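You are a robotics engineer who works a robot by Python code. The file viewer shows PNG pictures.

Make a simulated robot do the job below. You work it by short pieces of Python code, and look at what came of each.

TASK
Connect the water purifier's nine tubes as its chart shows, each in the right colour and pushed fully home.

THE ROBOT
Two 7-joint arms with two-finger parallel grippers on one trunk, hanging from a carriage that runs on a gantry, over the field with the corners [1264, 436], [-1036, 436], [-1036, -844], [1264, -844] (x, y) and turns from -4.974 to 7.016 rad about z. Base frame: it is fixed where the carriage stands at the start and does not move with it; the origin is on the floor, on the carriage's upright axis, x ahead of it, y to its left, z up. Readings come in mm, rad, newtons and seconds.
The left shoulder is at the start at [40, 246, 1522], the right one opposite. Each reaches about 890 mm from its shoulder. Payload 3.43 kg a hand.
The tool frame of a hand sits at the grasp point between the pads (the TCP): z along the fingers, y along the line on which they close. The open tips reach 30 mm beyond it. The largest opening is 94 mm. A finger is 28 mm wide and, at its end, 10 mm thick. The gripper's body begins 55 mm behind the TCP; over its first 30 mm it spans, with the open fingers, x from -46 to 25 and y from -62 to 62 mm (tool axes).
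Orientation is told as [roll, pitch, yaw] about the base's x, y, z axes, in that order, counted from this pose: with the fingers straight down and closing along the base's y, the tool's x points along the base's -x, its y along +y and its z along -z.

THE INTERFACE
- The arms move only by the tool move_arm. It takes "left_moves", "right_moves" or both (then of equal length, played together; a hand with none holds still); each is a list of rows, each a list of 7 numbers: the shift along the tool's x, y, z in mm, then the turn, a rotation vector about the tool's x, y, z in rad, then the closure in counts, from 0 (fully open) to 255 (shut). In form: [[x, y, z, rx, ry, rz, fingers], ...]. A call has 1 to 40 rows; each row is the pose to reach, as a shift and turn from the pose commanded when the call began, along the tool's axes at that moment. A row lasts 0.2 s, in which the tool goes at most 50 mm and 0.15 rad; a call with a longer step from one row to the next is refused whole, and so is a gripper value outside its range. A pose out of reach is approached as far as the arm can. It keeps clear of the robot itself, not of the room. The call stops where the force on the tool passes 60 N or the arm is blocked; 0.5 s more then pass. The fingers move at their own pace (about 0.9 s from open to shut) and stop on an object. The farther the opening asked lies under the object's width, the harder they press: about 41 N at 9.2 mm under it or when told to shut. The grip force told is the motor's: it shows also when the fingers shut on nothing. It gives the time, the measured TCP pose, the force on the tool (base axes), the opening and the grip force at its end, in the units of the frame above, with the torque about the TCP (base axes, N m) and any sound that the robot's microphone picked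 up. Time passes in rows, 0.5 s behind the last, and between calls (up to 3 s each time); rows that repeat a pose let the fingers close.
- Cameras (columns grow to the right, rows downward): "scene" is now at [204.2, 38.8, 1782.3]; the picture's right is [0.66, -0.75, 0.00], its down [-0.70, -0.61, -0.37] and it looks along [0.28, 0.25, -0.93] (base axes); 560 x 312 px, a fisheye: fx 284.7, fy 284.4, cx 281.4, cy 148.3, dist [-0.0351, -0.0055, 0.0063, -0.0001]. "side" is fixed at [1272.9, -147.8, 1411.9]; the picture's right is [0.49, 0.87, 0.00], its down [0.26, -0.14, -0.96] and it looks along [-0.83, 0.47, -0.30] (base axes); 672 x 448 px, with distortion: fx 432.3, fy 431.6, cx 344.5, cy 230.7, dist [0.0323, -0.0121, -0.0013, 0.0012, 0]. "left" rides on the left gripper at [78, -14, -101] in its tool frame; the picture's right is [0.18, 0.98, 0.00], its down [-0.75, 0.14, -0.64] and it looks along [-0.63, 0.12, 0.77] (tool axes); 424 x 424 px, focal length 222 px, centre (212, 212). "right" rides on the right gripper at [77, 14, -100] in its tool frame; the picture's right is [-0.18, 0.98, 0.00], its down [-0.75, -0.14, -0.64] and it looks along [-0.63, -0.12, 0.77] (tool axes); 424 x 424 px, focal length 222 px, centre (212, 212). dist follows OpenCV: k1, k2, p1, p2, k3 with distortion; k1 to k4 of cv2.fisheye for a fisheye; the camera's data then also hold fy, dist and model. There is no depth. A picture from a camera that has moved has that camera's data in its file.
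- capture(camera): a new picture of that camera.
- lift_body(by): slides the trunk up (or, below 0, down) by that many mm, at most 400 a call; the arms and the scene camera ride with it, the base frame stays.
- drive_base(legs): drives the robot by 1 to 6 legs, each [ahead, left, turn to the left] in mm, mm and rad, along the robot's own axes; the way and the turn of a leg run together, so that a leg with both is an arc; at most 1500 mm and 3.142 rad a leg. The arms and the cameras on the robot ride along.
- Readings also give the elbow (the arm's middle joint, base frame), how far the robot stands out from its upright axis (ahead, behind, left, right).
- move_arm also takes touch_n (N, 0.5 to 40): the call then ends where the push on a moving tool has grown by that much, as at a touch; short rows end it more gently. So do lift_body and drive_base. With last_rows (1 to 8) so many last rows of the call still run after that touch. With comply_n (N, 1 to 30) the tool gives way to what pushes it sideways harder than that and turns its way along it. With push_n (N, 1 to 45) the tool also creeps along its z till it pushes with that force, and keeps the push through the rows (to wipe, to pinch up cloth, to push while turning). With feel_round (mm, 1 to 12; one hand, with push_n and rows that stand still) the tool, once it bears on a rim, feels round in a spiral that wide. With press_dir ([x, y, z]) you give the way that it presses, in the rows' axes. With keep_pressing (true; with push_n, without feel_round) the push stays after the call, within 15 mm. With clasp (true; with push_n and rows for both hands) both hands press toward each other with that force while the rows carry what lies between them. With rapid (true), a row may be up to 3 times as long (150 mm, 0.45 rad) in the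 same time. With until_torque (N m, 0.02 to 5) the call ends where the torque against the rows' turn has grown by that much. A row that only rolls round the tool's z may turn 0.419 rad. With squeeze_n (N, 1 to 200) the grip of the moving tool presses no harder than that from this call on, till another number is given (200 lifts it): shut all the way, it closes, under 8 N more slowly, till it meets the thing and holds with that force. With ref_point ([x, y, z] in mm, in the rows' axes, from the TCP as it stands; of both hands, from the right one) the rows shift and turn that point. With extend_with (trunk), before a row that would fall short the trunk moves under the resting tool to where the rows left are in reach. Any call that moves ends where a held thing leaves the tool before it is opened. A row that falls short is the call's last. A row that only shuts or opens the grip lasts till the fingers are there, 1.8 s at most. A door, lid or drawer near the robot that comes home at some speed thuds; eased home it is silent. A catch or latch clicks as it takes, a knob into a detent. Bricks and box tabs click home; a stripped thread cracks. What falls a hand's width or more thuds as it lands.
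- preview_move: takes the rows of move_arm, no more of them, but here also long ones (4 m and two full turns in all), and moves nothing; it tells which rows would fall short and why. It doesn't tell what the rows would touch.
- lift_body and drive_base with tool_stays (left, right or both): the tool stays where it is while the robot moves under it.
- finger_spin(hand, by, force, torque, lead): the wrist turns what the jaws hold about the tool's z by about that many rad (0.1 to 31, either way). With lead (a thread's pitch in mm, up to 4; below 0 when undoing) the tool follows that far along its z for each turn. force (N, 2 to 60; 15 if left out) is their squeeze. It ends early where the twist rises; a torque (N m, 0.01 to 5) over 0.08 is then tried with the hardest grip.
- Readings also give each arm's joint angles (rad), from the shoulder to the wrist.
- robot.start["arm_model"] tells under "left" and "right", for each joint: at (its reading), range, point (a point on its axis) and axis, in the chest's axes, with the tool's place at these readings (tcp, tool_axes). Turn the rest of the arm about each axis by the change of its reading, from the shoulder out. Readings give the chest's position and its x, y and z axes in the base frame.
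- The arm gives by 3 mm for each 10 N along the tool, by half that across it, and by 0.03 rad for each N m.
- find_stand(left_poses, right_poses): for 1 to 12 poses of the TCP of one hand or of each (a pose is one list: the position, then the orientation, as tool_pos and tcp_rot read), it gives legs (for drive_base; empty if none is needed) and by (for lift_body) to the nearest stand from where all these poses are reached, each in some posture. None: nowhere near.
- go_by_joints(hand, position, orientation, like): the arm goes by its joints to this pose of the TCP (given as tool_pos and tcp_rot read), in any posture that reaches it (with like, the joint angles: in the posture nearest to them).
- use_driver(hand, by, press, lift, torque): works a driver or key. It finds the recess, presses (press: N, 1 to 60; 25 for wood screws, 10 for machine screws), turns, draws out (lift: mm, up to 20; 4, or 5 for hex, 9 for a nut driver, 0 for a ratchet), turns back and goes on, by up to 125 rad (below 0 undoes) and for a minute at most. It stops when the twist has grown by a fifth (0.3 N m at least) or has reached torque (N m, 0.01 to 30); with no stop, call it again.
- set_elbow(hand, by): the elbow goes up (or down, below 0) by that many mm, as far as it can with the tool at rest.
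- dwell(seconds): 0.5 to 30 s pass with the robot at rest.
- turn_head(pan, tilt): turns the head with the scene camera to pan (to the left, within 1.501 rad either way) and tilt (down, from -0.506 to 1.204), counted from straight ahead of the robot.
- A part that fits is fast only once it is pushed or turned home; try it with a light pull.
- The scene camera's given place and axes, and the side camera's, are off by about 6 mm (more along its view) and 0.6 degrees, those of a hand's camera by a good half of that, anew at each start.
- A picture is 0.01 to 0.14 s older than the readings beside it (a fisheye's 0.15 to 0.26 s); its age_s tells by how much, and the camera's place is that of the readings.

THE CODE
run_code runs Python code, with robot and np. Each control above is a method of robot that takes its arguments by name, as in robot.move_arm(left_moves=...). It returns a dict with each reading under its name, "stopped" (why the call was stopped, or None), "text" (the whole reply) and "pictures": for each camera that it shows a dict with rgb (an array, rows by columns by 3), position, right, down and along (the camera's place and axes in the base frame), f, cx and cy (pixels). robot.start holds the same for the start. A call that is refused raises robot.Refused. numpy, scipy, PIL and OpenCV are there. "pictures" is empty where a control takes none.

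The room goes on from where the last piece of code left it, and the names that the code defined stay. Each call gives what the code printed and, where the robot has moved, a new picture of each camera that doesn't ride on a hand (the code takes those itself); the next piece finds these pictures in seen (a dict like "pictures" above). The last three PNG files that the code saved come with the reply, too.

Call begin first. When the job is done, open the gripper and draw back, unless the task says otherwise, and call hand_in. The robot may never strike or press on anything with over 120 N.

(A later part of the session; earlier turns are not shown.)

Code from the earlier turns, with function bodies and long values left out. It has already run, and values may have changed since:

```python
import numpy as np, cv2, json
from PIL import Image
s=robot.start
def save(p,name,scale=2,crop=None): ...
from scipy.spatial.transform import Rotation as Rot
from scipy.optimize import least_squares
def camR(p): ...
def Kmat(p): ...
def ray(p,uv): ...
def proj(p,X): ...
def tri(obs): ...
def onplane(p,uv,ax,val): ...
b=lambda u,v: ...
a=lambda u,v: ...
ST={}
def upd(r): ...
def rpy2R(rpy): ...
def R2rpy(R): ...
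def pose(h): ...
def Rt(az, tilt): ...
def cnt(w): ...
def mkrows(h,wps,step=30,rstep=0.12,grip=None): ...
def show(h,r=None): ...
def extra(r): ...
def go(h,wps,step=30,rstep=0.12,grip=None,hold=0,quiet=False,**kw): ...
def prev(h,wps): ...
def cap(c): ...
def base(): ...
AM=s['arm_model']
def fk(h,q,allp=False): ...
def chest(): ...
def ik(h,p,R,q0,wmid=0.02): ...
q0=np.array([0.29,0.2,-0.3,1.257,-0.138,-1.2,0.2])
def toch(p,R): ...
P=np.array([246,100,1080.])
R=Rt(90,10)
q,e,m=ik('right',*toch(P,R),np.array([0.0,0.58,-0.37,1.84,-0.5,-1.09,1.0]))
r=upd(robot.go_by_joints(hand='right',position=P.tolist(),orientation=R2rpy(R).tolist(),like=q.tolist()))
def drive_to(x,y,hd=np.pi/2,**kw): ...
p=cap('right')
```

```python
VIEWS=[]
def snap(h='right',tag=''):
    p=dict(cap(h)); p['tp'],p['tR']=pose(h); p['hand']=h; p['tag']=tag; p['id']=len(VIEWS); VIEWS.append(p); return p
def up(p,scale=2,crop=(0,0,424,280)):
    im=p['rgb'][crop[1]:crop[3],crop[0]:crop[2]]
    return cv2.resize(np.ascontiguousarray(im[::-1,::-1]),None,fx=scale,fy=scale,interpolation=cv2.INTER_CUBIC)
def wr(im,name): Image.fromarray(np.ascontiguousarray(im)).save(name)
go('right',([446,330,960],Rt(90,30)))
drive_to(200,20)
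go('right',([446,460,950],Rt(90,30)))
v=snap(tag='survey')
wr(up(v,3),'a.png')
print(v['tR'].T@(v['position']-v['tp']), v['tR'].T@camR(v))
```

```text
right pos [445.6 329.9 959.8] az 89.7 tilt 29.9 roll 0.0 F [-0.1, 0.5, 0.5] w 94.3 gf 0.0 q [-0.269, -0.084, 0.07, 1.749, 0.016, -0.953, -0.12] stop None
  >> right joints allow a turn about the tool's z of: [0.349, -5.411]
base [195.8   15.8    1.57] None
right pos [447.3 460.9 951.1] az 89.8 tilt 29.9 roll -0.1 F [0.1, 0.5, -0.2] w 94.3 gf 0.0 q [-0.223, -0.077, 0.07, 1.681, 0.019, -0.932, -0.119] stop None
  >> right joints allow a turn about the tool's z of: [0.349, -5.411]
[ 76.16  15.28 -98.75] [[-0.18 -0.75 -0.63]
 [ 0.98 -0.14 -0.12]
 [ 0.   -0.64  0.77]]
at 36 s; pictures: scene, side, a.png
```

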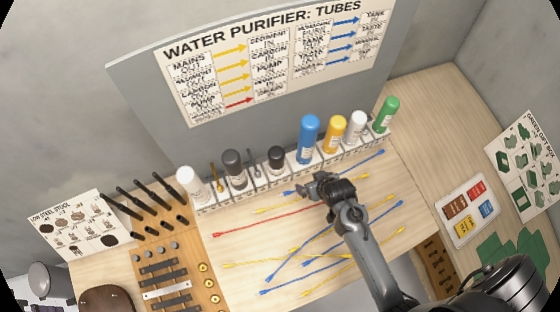

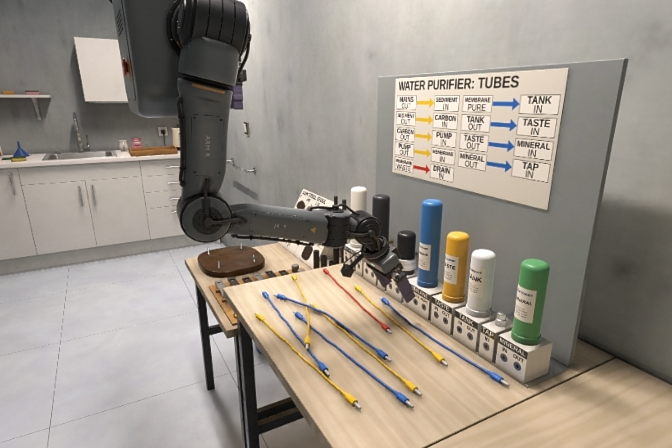

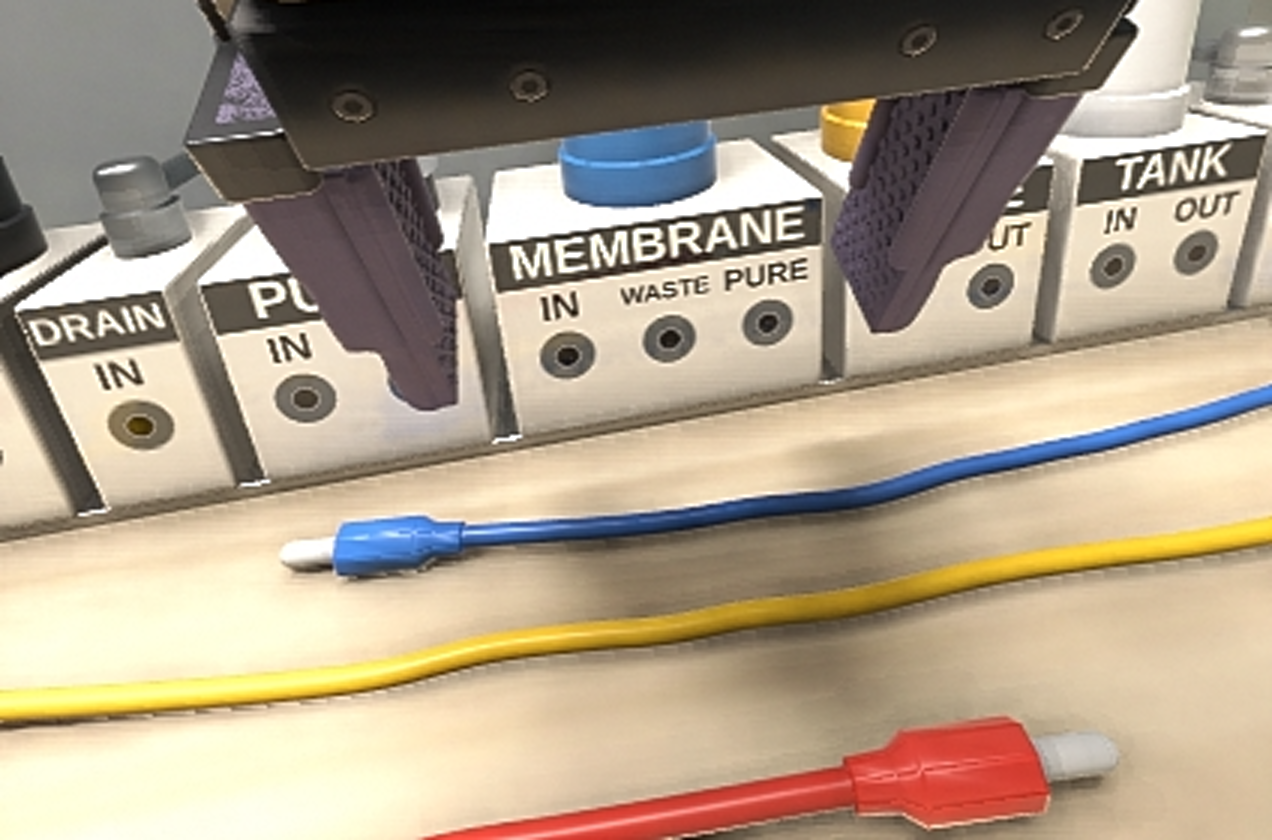

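```python
def off(v): return v['tR'].T@(v['position']-v['tp']), np.degrees(Rot.from_matrix(v['tR'].T@camR(v)).as_rotvec())
for P,az,t in [([446,480,925],90,35),([560,475,930],90,30),([660,475,930],90,30),([750,475,930],90,30),([660,450,950],60,25),([560,450,950],120,25),([446,440,1000],90,15),([340,475,930],90,30),([230,475,930],90,30),([120,475,930],90,30),([200,450,950],120,25),([300,450,950],60,25)]:
    go('right',(P,Rt(az,t)))
    v=snap(tag='survey');print(v['id'],*off(v))
def grid(vs,nc=3,scale=1.4,crop=(0,0,424,280)):
    ims=[up(v,scale,crop) if isinstance(v,dict) else v for v in vs]
    while len(ims)%nc: ims.append(ims[0]*0)
    return np.vstack([np.hstack(ims[i:i+nc]) for i in range(0,len(ims),nc)])
wr(grid(VIEWS[1:7],2,2),'a.png');wr(grid(VIEWS[7:13],2,2),'b.png')
```

```text
right pos [444.6 478.7 924.8] az 90.3 tilt 35.0 roll 0.2 F [-1.2, -0.5, 0.3] w 94.3 gf 0.0 q [-0.183, -0.079, 0.091, 1.545, -0.026, -0.75, -0.106] stop None
  >> right joints allow a turn about the tool's z of: [0.349, -5.236]
1 [ 75.51  14.35 -97.48] [-29.04 -34.85  96.01]
right pos [559. 476. 929.] az 90.0 tilt 30.2 roll -0.0 F [0.0, 0.6, -0.7] w 94.3 gf 0.1 q [-0.112, 0.024, 0.354, 1.497, -0.356, -0.864, 0.0] stop None
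  >> right joints allow a turn about the tool's z of: [0.873, -5.061]
2 [ 76.21  14.34 -98.86] [-28.9  -34.88  96.14]
right pos [660.2 474.5 930. ] az 90.1 tilt 30.1 roll 0.0 F [0.4, 0.7, -0.1] w 94.3 gf 0.2 q [-0.014, 0.136, 0.565, 1.333, -0.59, -0.829, 0.012] stop None
  >> right joints allow a turn about the tool's z of: [1.92, -4.363]
3 [  75.59   16.24 -100.18] [-28.82 -35.03  96.05]
right pos [749.7 474.9 931.3] az 90.1 tilt 30.2 roll 0.0 F [-0.1, 0.2, 0.3] w 94.3 gf 0.0 q [0.096, 0.307, 0.661, 1.072, -0.707, -0.752, -0.021] stop None
  >> right joints allow a turn about the tool's z of: [6.109, -4.538]
4 [  74.92   15.14 -100.04] [-28.88 -34.93  96.14]
right pos [661.  449.3 948.7] az 59.8 tilt 24.8 roll -0.2 F [0.3, 0.7, 0.1] w 94.3 gf 0.0 q [-0.094, 0.082, 0.401, 1.531, -0.082, -1.045, 0.237] stop None
  >> right joints allow a turn about the tool's z of: [1.222, -5.061]
5 [ 75.52  15.36 -99.74] [-28.93 -35.12  96.13]
right pos [559.1 451.6 950.7] az 120.2 tilt 24.8 roll -0.5 F [-0.1, -0.3, -0.4] w 94.3 gf 0.1 q [-0.03, 0.094, 0.522, 1.459, -0.991, -1.009, -0.072] stop None
  >> right joints allow a turn about the tool's z of: [1.396, -4.014]
6 [  76.4    13.69 -100.11] [-28.98 -34.95  96.05]
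right pos [ 447.8  440.5 1000.2] az 89.5 tilt 14.9 roll 0.1 F [-0.3, -0.2, -0.3] w 94.3 gf 0.0 q [-0.161, 0.056, 0.04, 1.812, -0.358, -1.381, 0.344] stop None
  >> right joints allow a turn about the tool's z of: [2.443, -5.061]
7 [ 76.52  15.33 -99.6 ] [-28.91 -34.79  95.92]
right pos [339.6 473.7 932.9] az 90.3 tilt 29.9 roll 0.3 F [0.2, 0.6, 0.1] w 94.3 gf 0.1 q [-0.035, 0.232, -0.562, 1.532, 0.183, -0.934, 0.445] stop None
  >> right joints allow a turn about the tool's z of: [1.222, -5.76]
8 [ 76.44  15.52 -97.49] [-28.94 -34.71  96.17]
right pos [229.3 476.1 928.8] az 90.3 tilt 30.3 roll 0.1 F [-0.3, 0.1, -0.6] w 94.3 gf 0.0 q [0.099, 0.072, -0.812, 1.351, 0.449, -0.946, 0.403] stop None
  >> right joints allow a turn about the tool's z of: [0.873, -6.109]
9 [ 76.72  14.79 -99.34] [-28.87 -34.88  96.16]
right pos [119.2 474.9 927.8] az 89.7 tilt 30.1 roll -0.3 F [0.5, 0.2, 0.0] w 94.3 gf 0.2 q [0.243, -0.164, -0.984, 1.031, 0.571, -0.934, 0.482] stop None
  >> right joints allow a turn about the tool's z of: [0.0, -6.109]
10 [ 75.88  14.81 -97.78] [-29.   -34.82  96.03]
right pos [200.6 450.2 951.1] az 120.2 tilt 25.0 roll 0.1 F [-0.3, -0.7, -0.9] w 94.3 gf 0.1 q [0.044, 0.096, -0.651, 1.499, -0.084, -1.04, 0.227] stop None
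  >> right joints allow a turn about the tool's z of: [1.047, -5.411]
11 [ 77.44  15.16 -98.39] [-29.07 -34.92  96.02]
right pos [300.2 449.7 948.8] az 59.6 tilt 24.6 roll 0.2 F [0.8, 0.8, -0.3] w 94.3 gf 0.0 q [0.126, 0.148, -0.894, 1.454, 0.824, -1.25, 0.618] stop None
  >> right joints allow a turn about the tool's z of: [1.396, -6.283]
12 [  76.04   15.47 -100.05] [-28.97 -34.89  96.09]
at 53 s; pictures: scene, side, a.png, b.png
```

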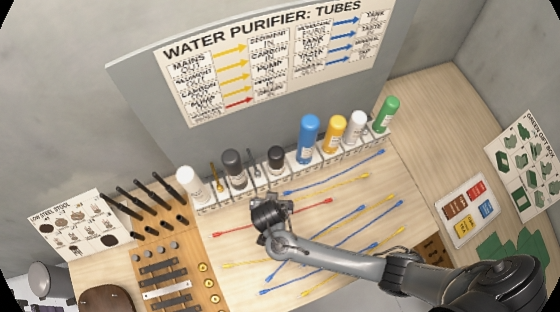

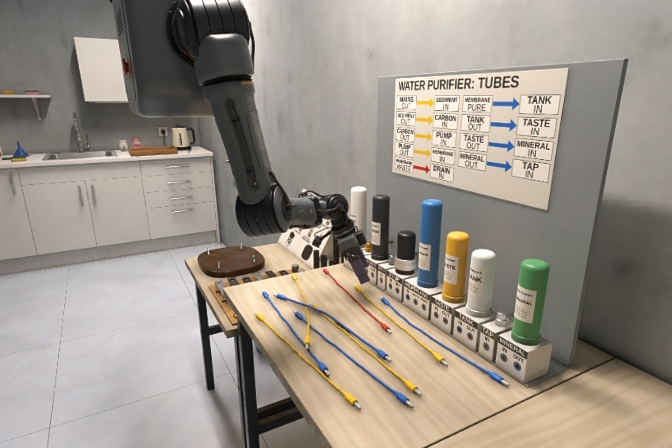

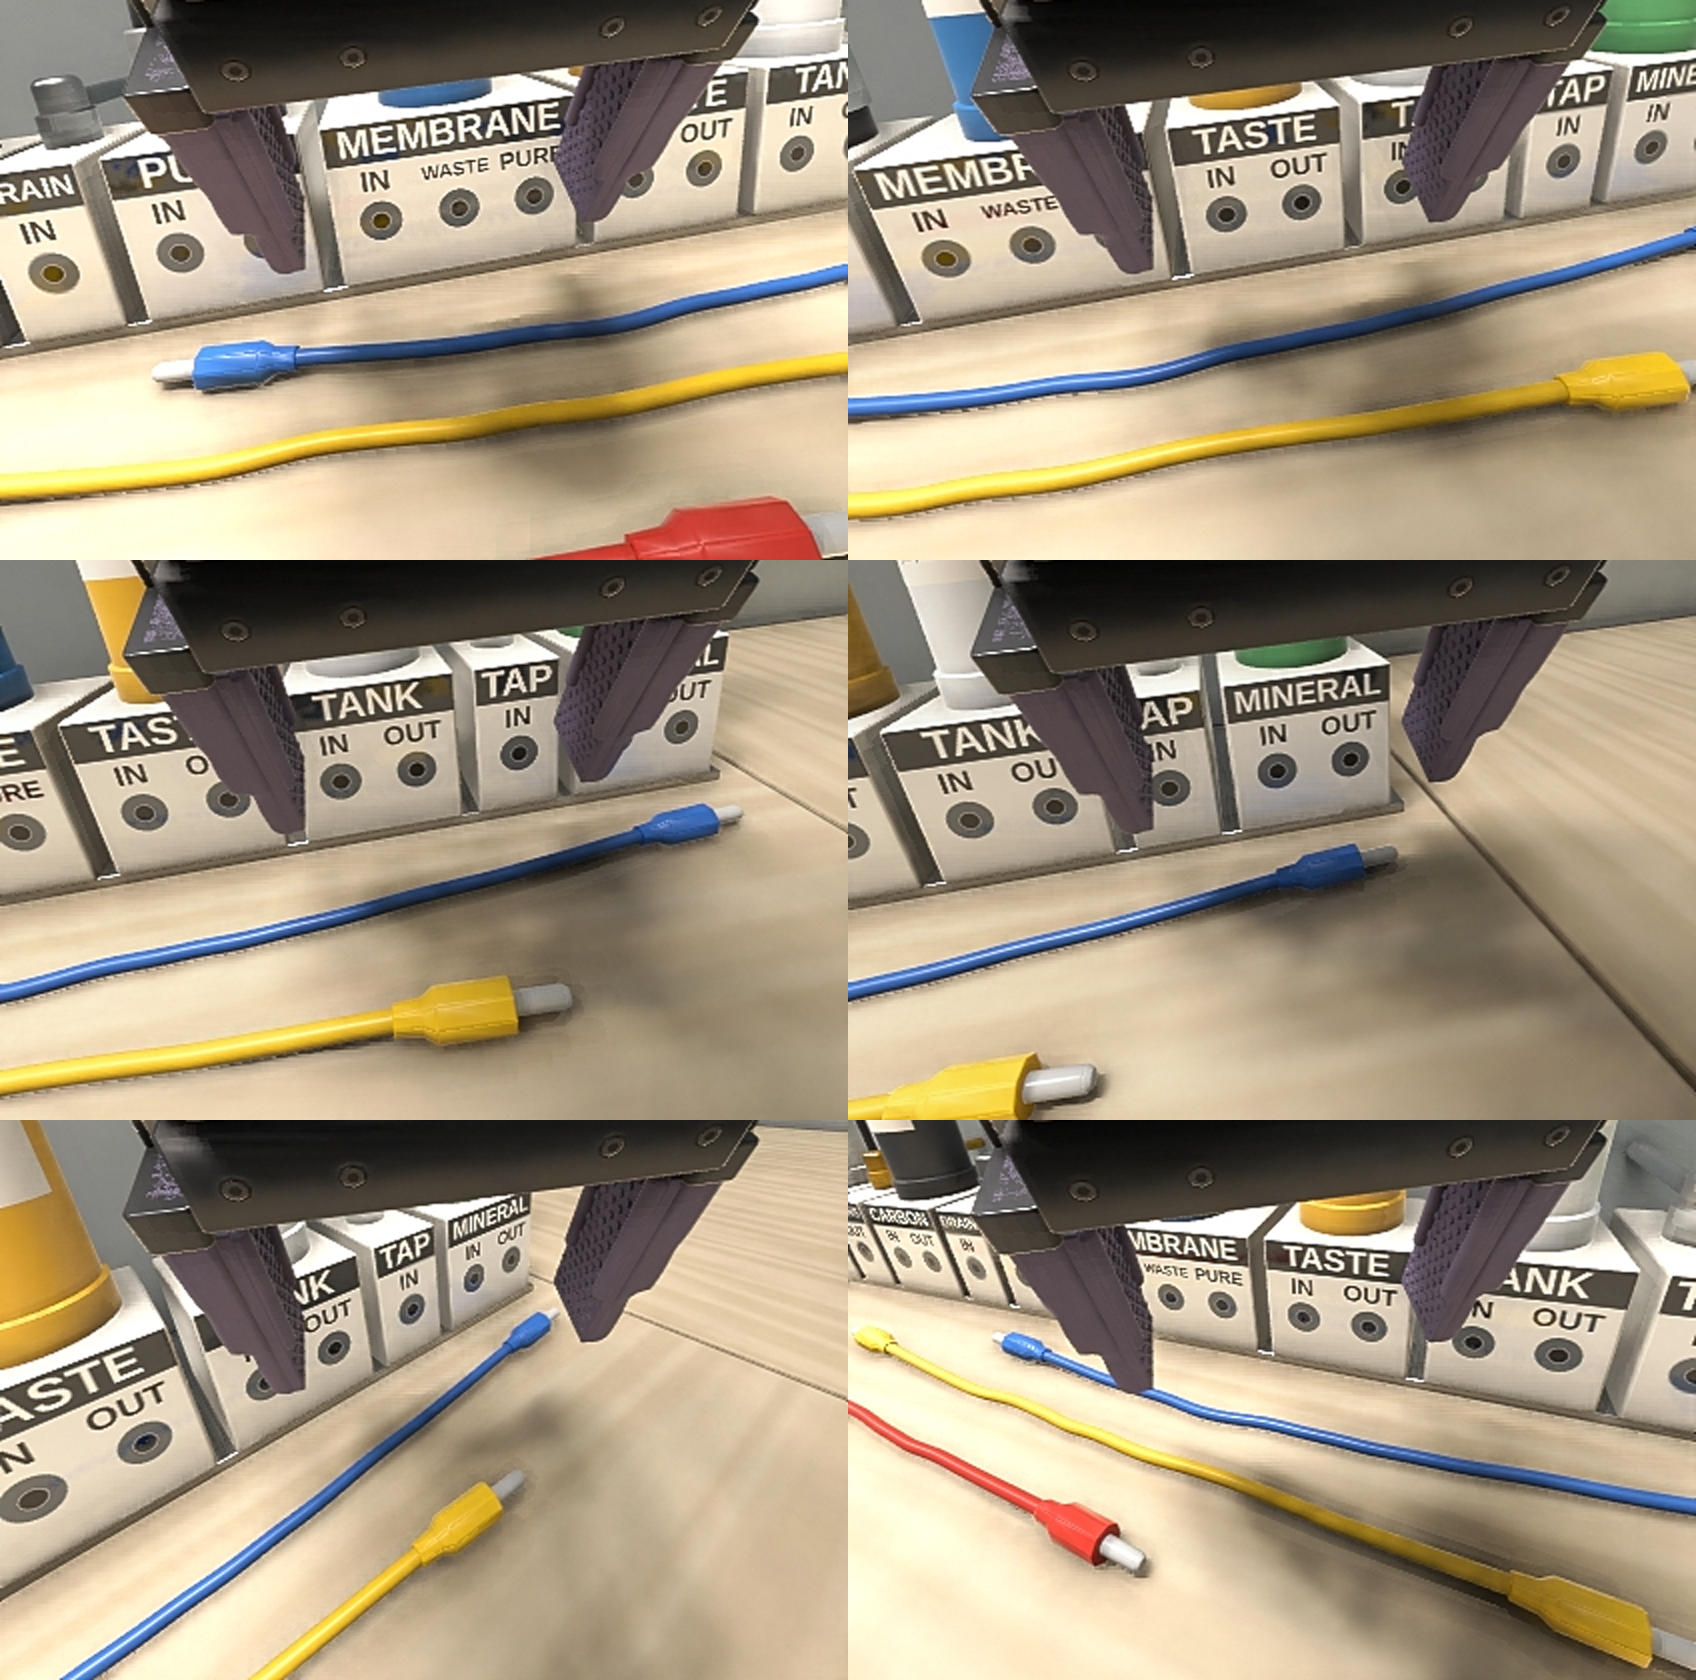

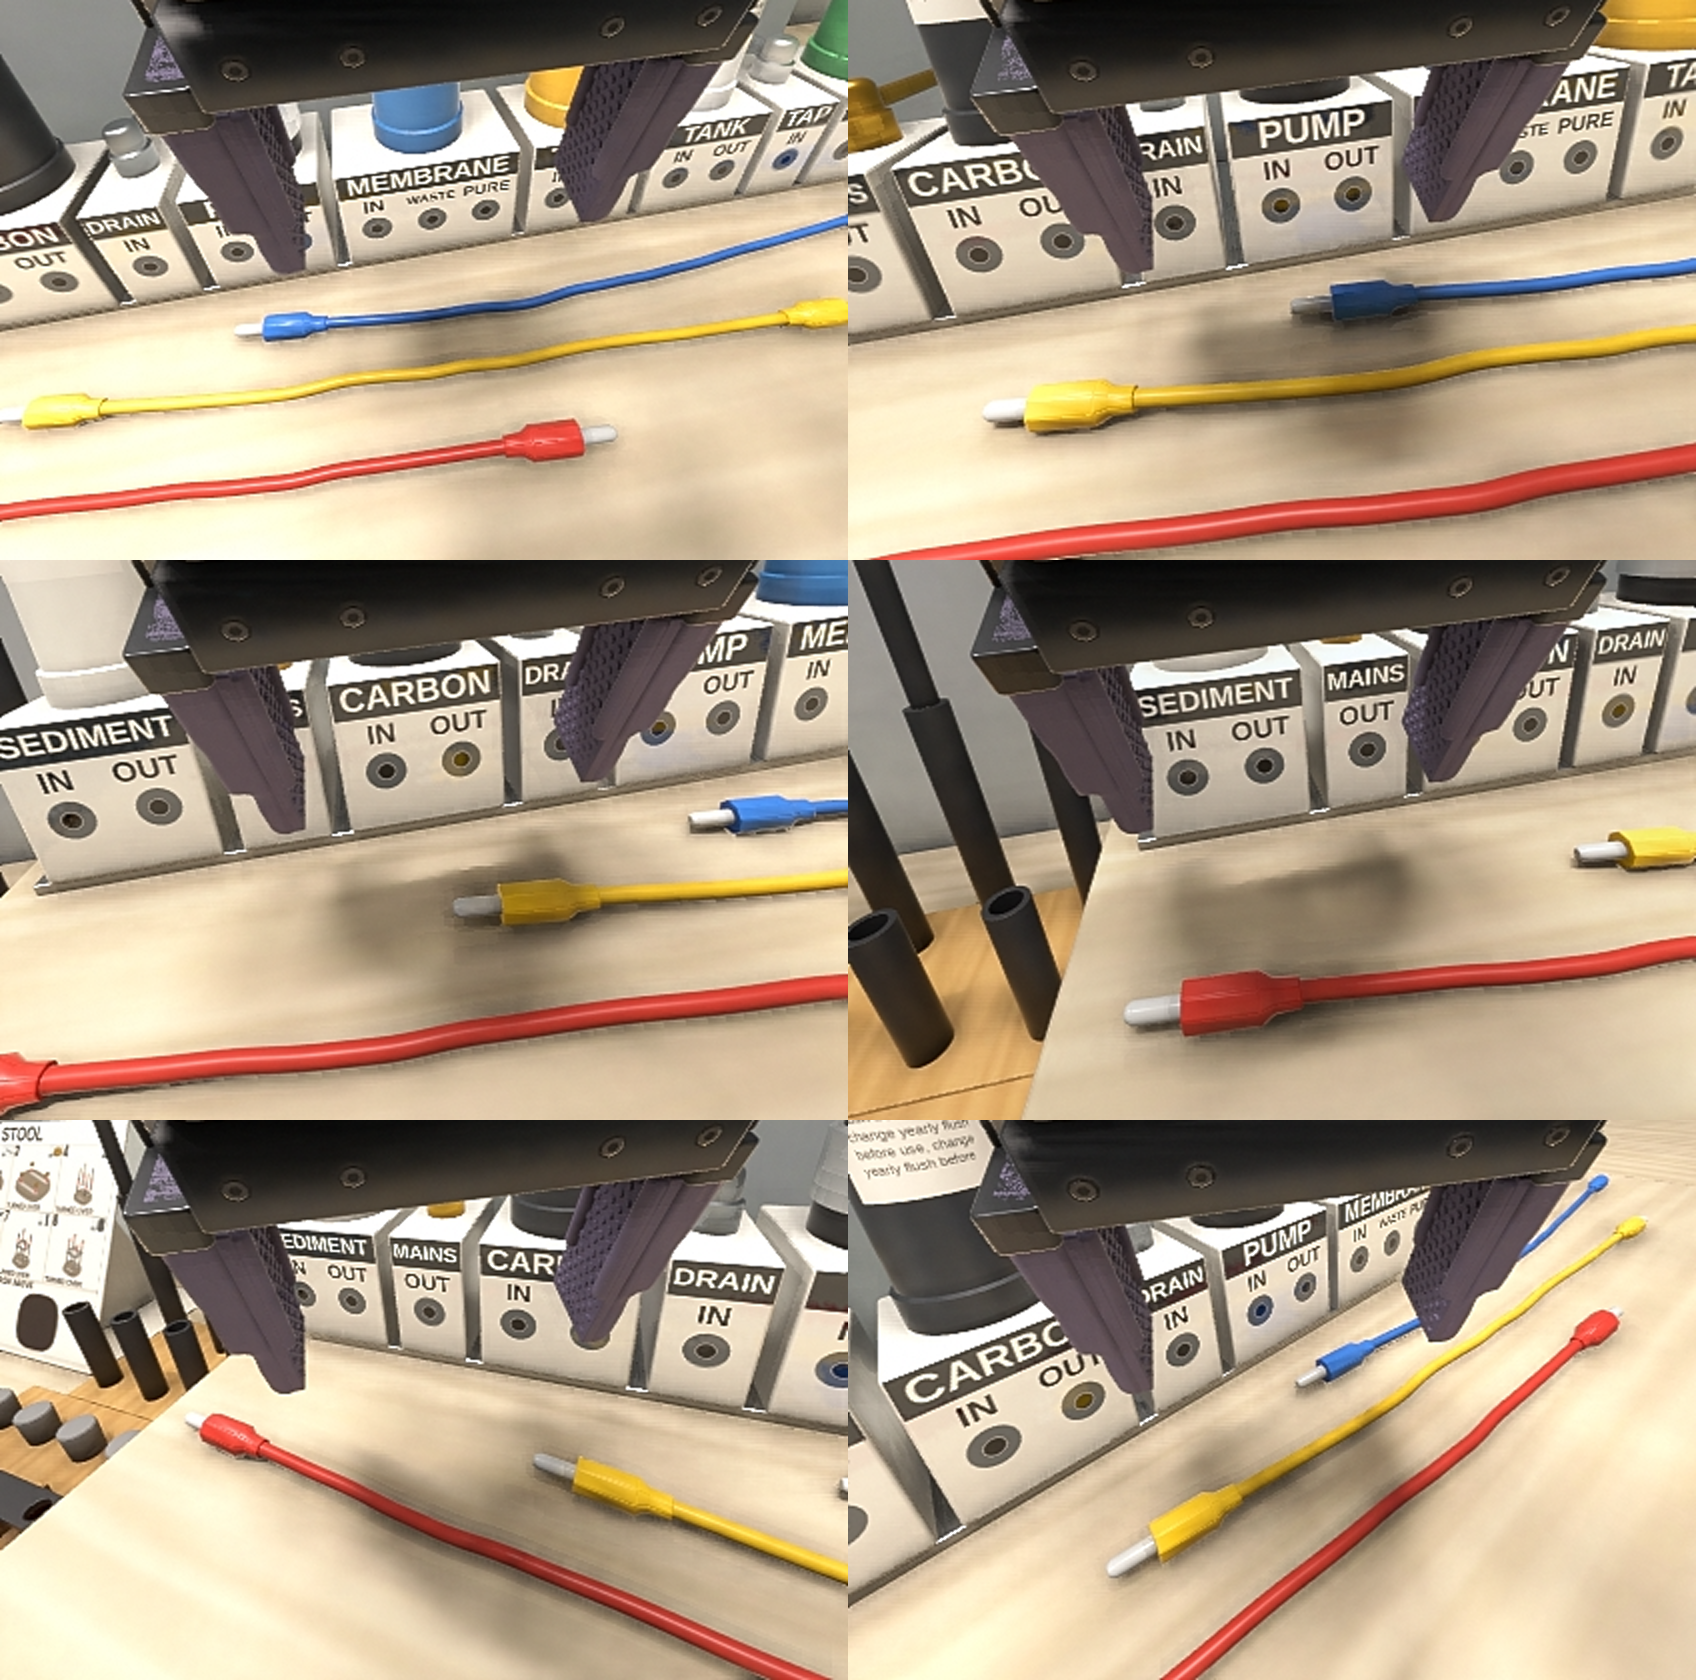

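```python
def rect(p,O,ex,ey,w,h,res=0.25,interp=cv2.INTER_CUBIC):
    # image of the plane O+u*ex+v*ey, u in 0..w, v in 0..h (mm)
    u,v=np.meshgrid(np.arange(0,w,res),np.arange(0,h,res))
    X=np.array(O,float)+u[...,None]*np.array(ex,float)+v[...,None]*np.array(ey,float)
    uv=proj(p,X.reshape(-1,3)).reshape(*u.shape,2).astype(np.float32)
    behind=((X-p['position'])@p['along'])<5
    uv[behind]=-10
    return cv2.remap(p['rgb'],uv[...,0],uv[...,1],interp)
# static mask of the open gripper
G=np.stack([cv2.cvtColor(v['rgb'],cv2.COLOR_RGB2GRAY) for v in VIEWS]).astype(float)
GM=(G.max(0)<150).astype(np.uint8); GM[250:]=1
GM=cv2.morphologyEx(GM,cv2.MORPH_OPEN,np.ones((5,5)));GM=cv2.morphologyEx(GM,cv2.MORPH_CLOSE,np.ones((9,9)))
ims=[rect(v,[40,538,930],[1,0,0],[0,0,-1],780,70,0.5) for v in VIEWS]
wr(np.vstack(ims),'a.png');wr(GM*255,'b.png')
```

```text
at 53 s; pictures: a.png, b.png
```

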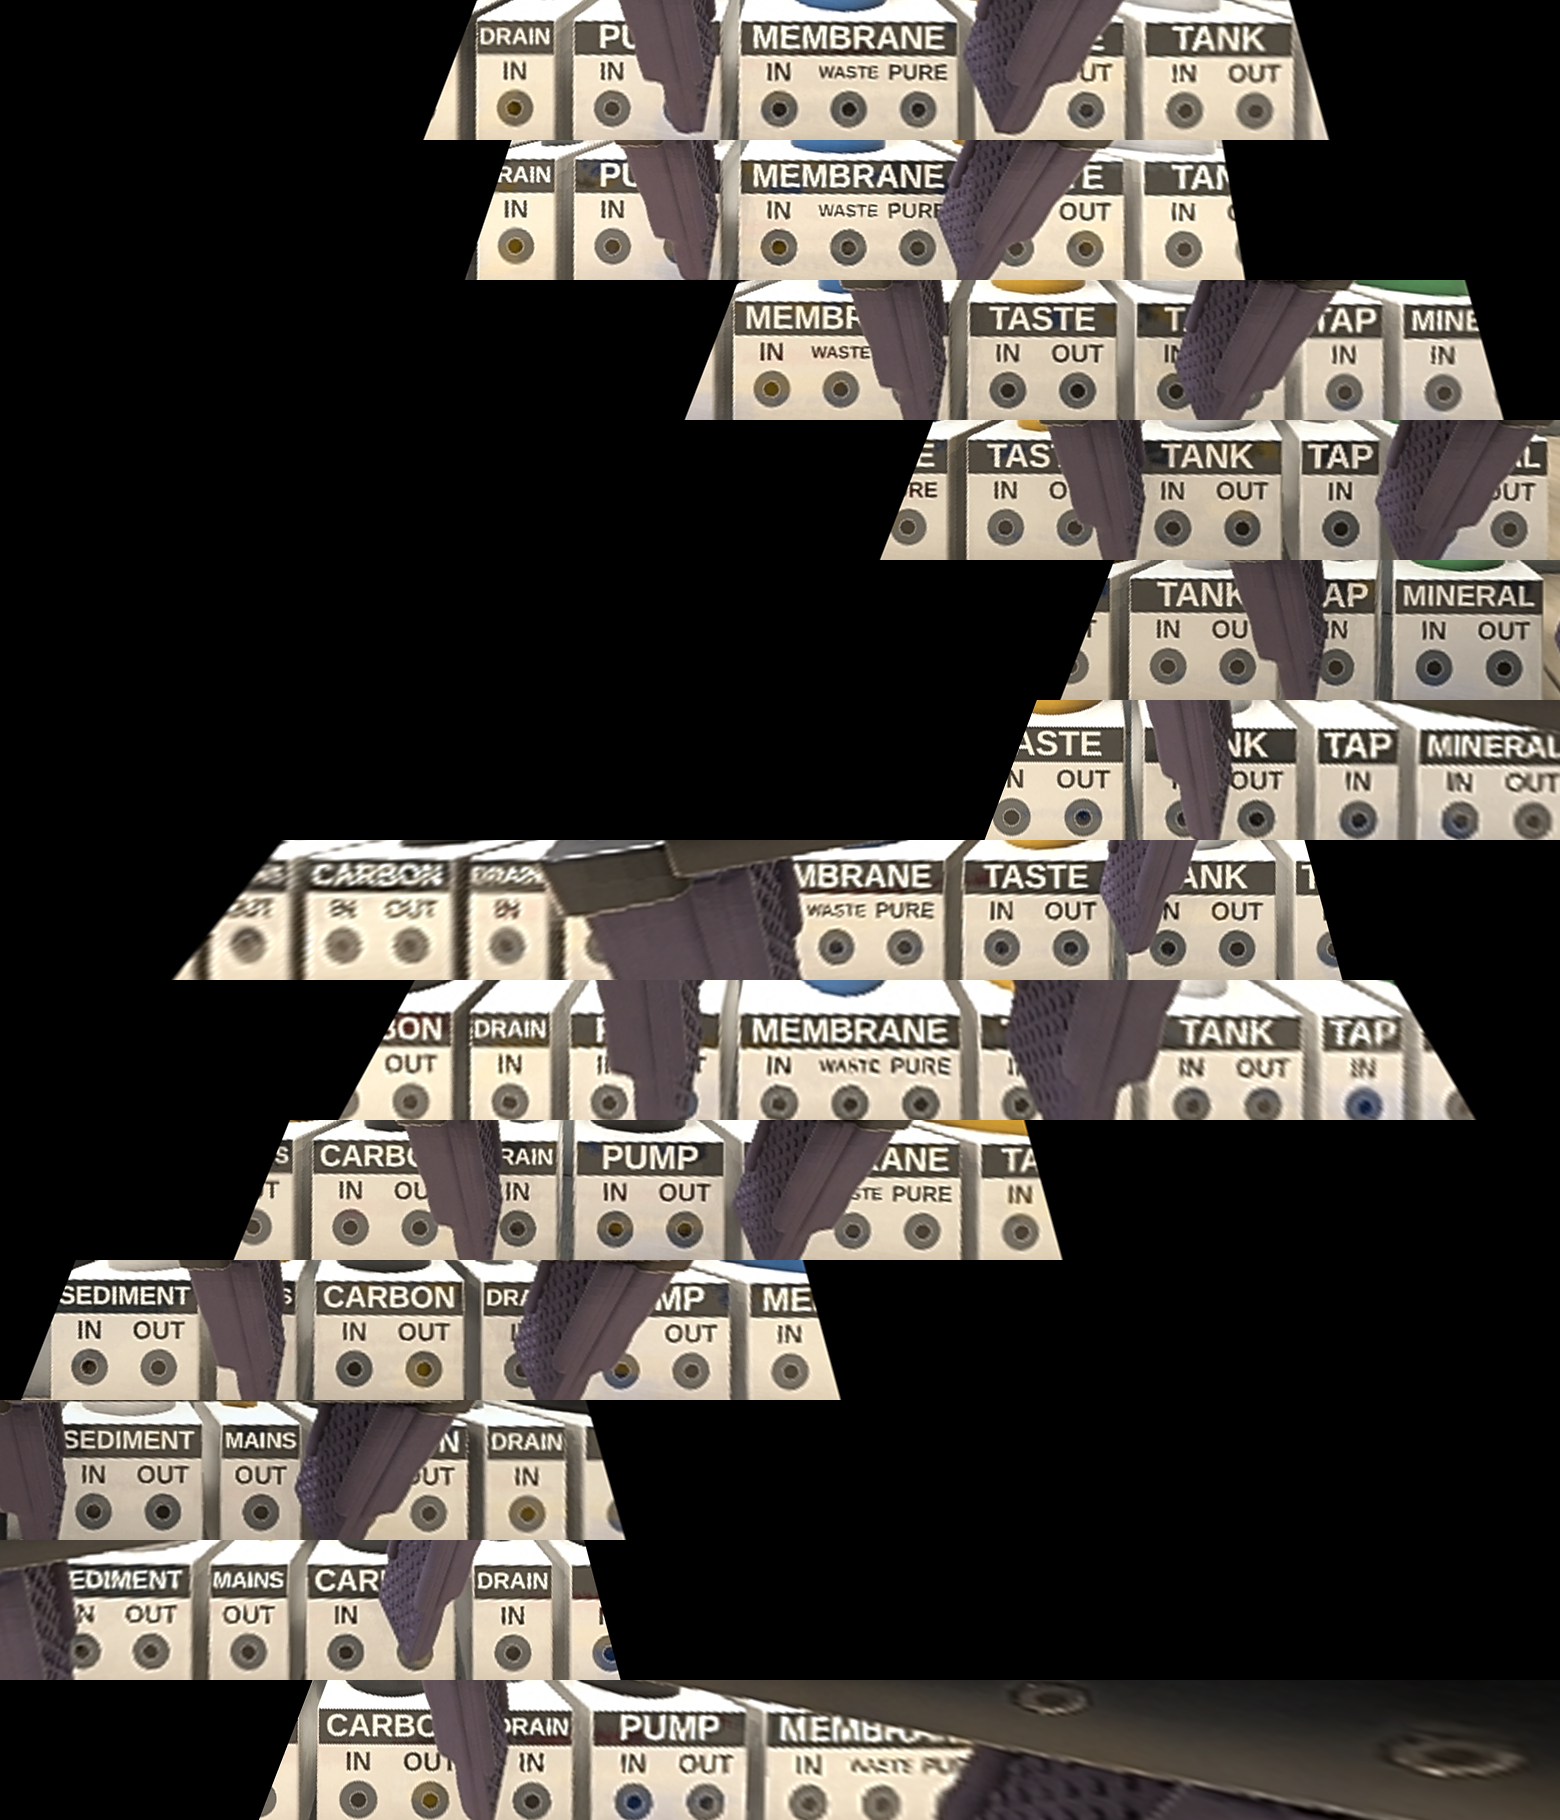

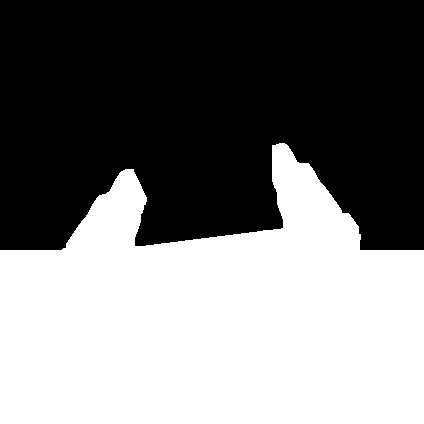

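```python
NAMES=['SED_IN','SED_OUT','MAINS','CAR_IN','CAR_OUT','DRAIN','PUMP_IN','PUMP_OUT','MEM_IN','MEM_WASTE','MEM_PURE','TASTE_IN','TASTE_OUT','TANK_IN','TANK_OUT','TAP','MIN_IN','MIN_OUT']
px0=40+np.array([92,161,258,352,421,517,615,684,779,848,917,1009,1078,1173,1242,1338,1434,1503])/2
PORT={n:np.array([x,533.,877.5]) for n,x in zip(NAMES,px0)}
def findring(v,X,search=9,rad=8.8,mask=None,dbg=None):
    res=0.25;W=2*(search+rad+3)
    O=np.array(X)+[-W/2,0,W/2]
    c=proj(v,X)[0]
    if not(12<c[0]<412 and 12<c[1]<400): return None
    if np.linalg.norm(X-v['position'])>320: return None
    im=rect(v,O,[1,0,0],[0,0,-1],W,W,res).astype(np.float32).mean(2)
    n=int((rad+3)/res);yy,xx=np.mgrid[-n:n+1,-n:n+1]*res;rr=np.hypot(xx,yy)
    T=np.clip((rr-rad)/1.2+.5,0,1).astype(np.float32)
    M=((rr>4.8)&(rr<rad+3)).astype(np.float32)
    sc_=cv2.matchTemplate(im,T,cv2.TM_CCOEFF_NORMED,mask=M);sc_=np.nan_to_num(sc_,nan=-1,posinf=-1,neginf=-1)
    j,i=np.unravel_index(sc_.argmax(),sc_.shape)
    if sc_[j,i]<0.88 or min(i,j)<1 or i>=sc_.shape[1]-1 or j>=sc_.shape[0]-1: return None
    di=.5*(sc_[j,i-1]-sc_[j,i+1])/(sc_[j,i-1]-2*sc_[j,i]+sc_[j,i+1]);dj=.5*(sc_[j-1,i]-sc_[j+1,i])/(sc_[j-1,i]-2*sc_[j,i]+sc_[j+1,i])
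    Y=O+np.array([(i+di+n)*res,0,-(j+dj+n)*res])
    if mask is not None:
        ring=Y+np.array([[np.cos(t)*(rad+1),0,np.sin(t)*(rad+1)] for t in np.linspace(0,6.28,24)])
        uv=np.clip(proj(v,ring).round().astype(int),0,423)
        if mask[uv[:,1],uv[:,0]].any(): return None
    return proj(v,Y)[0],Y,sc_[j,i]
OBS=[]
for v in VIEWS:
    for k,n in enumerate(NAMES):
        f=findring(v,PORT[n],mask=GM)
        if f: OBS.append((v['id'],k,f[0]))
print(len(OBS),np.bincount([o[1] for o in OBS]),np.bincount([o[0] for o in OBS]))
def corr(v,c):
    w=dict(v);Rc=camR(v);w['position']=v['position']+Rc@c[:3];R2=Rc@Rot.from_rotvec(c[3:6]).as_matrix()
    w['right'],w['down'],w['along']=R2.T;w['f']=v['f']*(1+c[6]);return w
def ba(OBS):
    def f(x):
        c=np.r_[x[:3],x[3:6]/200,x[6]/200];P=x[7:].reshape(-1,3);cv_={i:corr(VIEWS[i],c) for i in set(o[0] for o in OBS)}
        return np.r_[np.concatenate([proj(cv_[i],P[k])[0]-uv for i,k,uv in OBS]),x[:3]/20,x[3:6]/10,x[6]*2,(P[:,1]-P[:,1].mean())/5]
    x=least_squares(f,np.r_[np.zeros(7),np.array([PORT[n] for n in NAMES]).ravel()])
    return x
x=ba(OBS);print(x.x[:7],np.std(x.fun[:2*len(OBS)]));P=x.x[7:].reshape(-1,3)
for n,p_,d in zip(NAMES,P,np.r_[0,np.diff(P[:,0])]):print(n,p_,round(d,1))
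res=x.fun[:2*len(OBS)].reshape(-1,2)
for i in range(13): print(i,res[[o[0]==i for o in OBS]].mean(0),res[[o[0]==i for o in OBS]].std(0))
```

```text
70 [2 3 2 4 3 6 5 3 6 5 5 4 5 4 4 3 3 3] [7 7 6 5 4 5 5 5 5 6 5 4 6]
[  7.11   7.69 -11.69   0.36   0.14  -1.42  -0.04] 0.41829545404166146
SED_IN [ 79.54 526.86 888.56] 0.0
SED_OUT [113.57 526.92 888.36] 34.0
MAINS [161.67 527.18 887.74] 48.1
CAR_IN [210.   526.74 889.12] 48.3
CAR_OUT [244.23 528.12 888.06] 34.2
DRAIN [292.17 527.18 888.28] 47.9
PUMP_IN [340.12 526.82 888.87] 47.9
PUMP_OUT [373.48 526.09 889.8 ] 33.4
MEM_IN [421.89 525.94 889.43] 48.4
MEM_WASTE [455.9  525.58 889.72] 34.0
MEM_PURE [490.22 527.08 889.24] 34.3
TASTE_IN [537.23 526.86 889.29] 47.0
TASTE_OUT [572.04 526.87 889.53] 34.8
TANK_IN [619.39 525.77 890.29] 47.3
TANK_OUT [653.63 525.12 891.13] 34.2
TAP [702.35 528.15 888.7 ] 48.7
MIN_IN [749.29 527.01 889.51] 46.9
MIN_OUT [782.94 525.76 890.77] 33.6
0 [ 0.1  -0.43] [0.18 0.16]
1 [0.23 0.33] [0.16 0.13]
2 [-0.72  0.76] [0.39 0.17]
3 [-0.17  0.01] [0.18 0.3 ]
4 [-0.07 -0.06] [0.09 0.25]
5 [ 0.45 -0.24] [0.35 0.24]
6 [ 0.43 -0.46] [0.37 0.11]
7 [0.16 0.15] [0.21 0.29]
8 [-0.12 -0.34] [0.25 0.15]
9 [-0.22 -0.52] [0.14 0.26]
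10 [-0.12  0.38] [0.26 0.29]
11 [0.15 0.42] [0.23 0.3 ]
12 [0.13 0.02] [0.11 0.21]
at 53 s; pictures: none, as the robot has not moved
```

```python
def snap(h='right',tag=''):
    p=dict(cap(h)); p['tp'],p['tR']=pose(h); p['hand']=h; p['tag']=tag; p['id']=len(VIEWS); p['q']=np.array(ST[h+'_joint angles']);p['chest']=chest();p['w']=ST[h+'_width'];VIEWS.append(p); return p
def Rtr(az,tilt,roll): return Rt(az,tilt)@Rot.from_euler('x',roll,degrees=True).as_matrix()
for P,az,t,ro in [([450,440,950],90,25,25),([450,440,950],90,25,-25),([450,470,945],90,48,0),([450,450,960],90,5,0),([420,440,945],45,30,0),([480,440,945],135,30,0),([450,400,950],90,40,0),([400,430,960],30,25,0),([500,430,960],150,25,0),([450,440,1000],90,-5,0),([450,450,950],70,35,20),([450,450,950],110,35,-20),([450,450,940],90,30,0)]:
    go('right',(P,Rtr(az,t,ro)),hold=2)
    v=snap(tag='survey');print(v['id'],*off(v))
wr(grid(VIEWS[13:25],3,1.3),'a.png')
```

```text
right pos [448.4 439.1 952.2] az 78.9 tilt 25.0 roll -22.8 F [-0.1, -0.1, 0.7] w 94.3 gf 0.0 q [0.18, 0.51, -1.056, 1.566, 0.805, -1.326, 0.363] stop None
  >> right joints allow a turn about the tool's z of: [2.967, -6.109]
13 [ 76.08  16.05 -97.28] [-29.02 -34.86  96.1 ]
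right pos [450.1 441.7 948.4] az 101.2 tilt 24.9 roll 22.7 F [1.1, 0.1, 0.6] w 94.3 gf 0.0 q [-0.086, 0.077, 0.367, 1.484, -1.103, -0.813, 0.606] stop None
  >> right joints allow a turn about the tool's z of: [1.396, -4.538]
14 [  76.48   14.12 -100.38] [-28.88 -34.88  95.96]
right pos [450.5 468.4 944.9] az 89.9 tilt 48.1 roll -0.2 F [0.0, 0.8, -0.4] w 94.3 gf 0.0 q [-0.3, -0.03, 0.052, 1.62, -0.037, -0.482, -0.035] stop None
  >> right joints allow a turn about the tool's z of: [0.524, -4.887]
15 [ 74.05  13.35 -99.13] [-28.99 -34.92  95.96]
right pos [450.9 451.2 961. ] az 89.9 tilt 5.2 roll -0.2 F [-0.3, -0.4, 0.1] w 94.3 gf 0.0 q [-0.042, -0.002, 0.021, 1.6, 0.007, -1.471, -0.03] stop None
  >> right joints allow a turn about the tool's z of: [2.443, -5.061]
16 [ 75.39  14.85 -99.52] [-28.97 -34.73  96.  ]
right pos [420.1 439.6 945.8] az 45.5 tilt 29.9 roll 0.2 F [-0.2, 0.1, -1.1] w 94.3 gf 0.0 q [0.005, 0.232, -0.705, 1.524, 0.977, -1.157, 0.557] stop None
  >> right joints allow a turn about the tool's z of: [1.571, -6.283]
17 [ 77.27  17.5  -99.62] [-28.9  -34.8   96.14]
right pos [478.8 438.7 943.5] az 134.6 tilt 29.7 roll 0.0 F [0.5, 0.0, -0.5] w 94.3 gf 0.1 q [-0.08, 0.553, -0.159, 1.525, -0.874, -0.529, 0.354] stop None
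  >> right joints allow a turn about the tool's z of: [3.316, -4.014]
18 [ 74.64  14.13 -99.63] [-28.89 -34.87  96.07]
right pos [450.9 399.9 949.7] az 89.9 tilt 40.3 roll 0.2 F [0.2, 0.2, 0.0] w 94.3 gf 0.0 q [-0.442, 0.269, -0.197, 1.805, 0.086, -0.646, 0.274] stop None
  >> right joints allow a turn about the tool's z of: [1.396, -4.887]
19 [  74.7    15.24 -100.73] [-28.89 -34.87  95.99]
right pos [400.4 430.7 961.1] az 30.1 tilt 25.1 roll -0.4 F [0.2, 0.5, 0.0] w 94.3 gf 0.2 q [0.014, -0.171, -0.365, 1.433, 1.37, -0.969, 0.058] stop None
  >> right joints allow a turn about the tool's z of: [0.175, -6.283]
20 [ 77.7   15.74 -99.56] [-29.04 -34.84  95.98]
right pos [499.3 429.6 959.8] az 150.1 tilt 25.0 roll -0.4 F [-0.2, 0.2, -0.4] w 94.3 gf 0.0 q [0.079, 0.01, 0.625, 1.401, -1.433, -1.169, -0.262] stop None
  >> right joints allow a turn about the tool's z of: [1.222, -3.491]
21 [ 76.17  13.93 -99.7 ] [-28.99 -34.87  95.99]
right pos [ 450.   439.9 1000.3] az 90.0 tilt -5.0 roll 0.3 F [0.3, 0.2, -0.1] w 94.3 gf 0.0 q [0.08, -0.108, 0.272, 1.588, -0.756, -1.78, 0.489] stop None
  >> right joints allow a turn about the tool's z of: [4.014, -0.175]
22 [ 74.51  14.91 -99.23] [-28.91 -34.83  95.98]
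right pos [451.1 451.8 950.2] az 58.6 tilt 34.7 roll -16.4 F [0.2, 0.2, -0.4] w 94.3 gf 0.0 q [0.424, 0.616, -1.292, 1.555, 0.108, -1.461, 1.532] stop None
  >> right joints allow a turn about the tool's z of: [3.316, -6.283]
23 [  75.71   15.28 -100.6 ] [-28.88 -35.    96.14]
right pos [450.2 448.4 949.6] az 121.3 tilt 35.1 roll 16.2 F [0.1, 0.6, -0.1] w 94.3 gf 0.2 q [0.414, 0.963, -1.196, 1.539, -0.325, -0.049, 1.203] stop None
  >> right joints allow a turn about the tool's z of: [3.142, -4.712]
24 [  75.53   14.63 -100.19] [-28.85 -34.72  96.17]
right pos [449.6 449.7 939.5] az 89.8 tilt 30.0 roll 0.1 F [0.7, 0.1, -0.4] w 94.3 gf 0.1 q [0.349, 0.845, -1.183, 1.667, -0.171, -0.806, 1.442] stop None
  >> right joints allow a turn about the tool's z of: [3.316, -5.411]
25 [ 75.15  15.16 -98.49] [-29.09 -34.99  96.14]
at 84 s; pictures: scene, side, a.png
```

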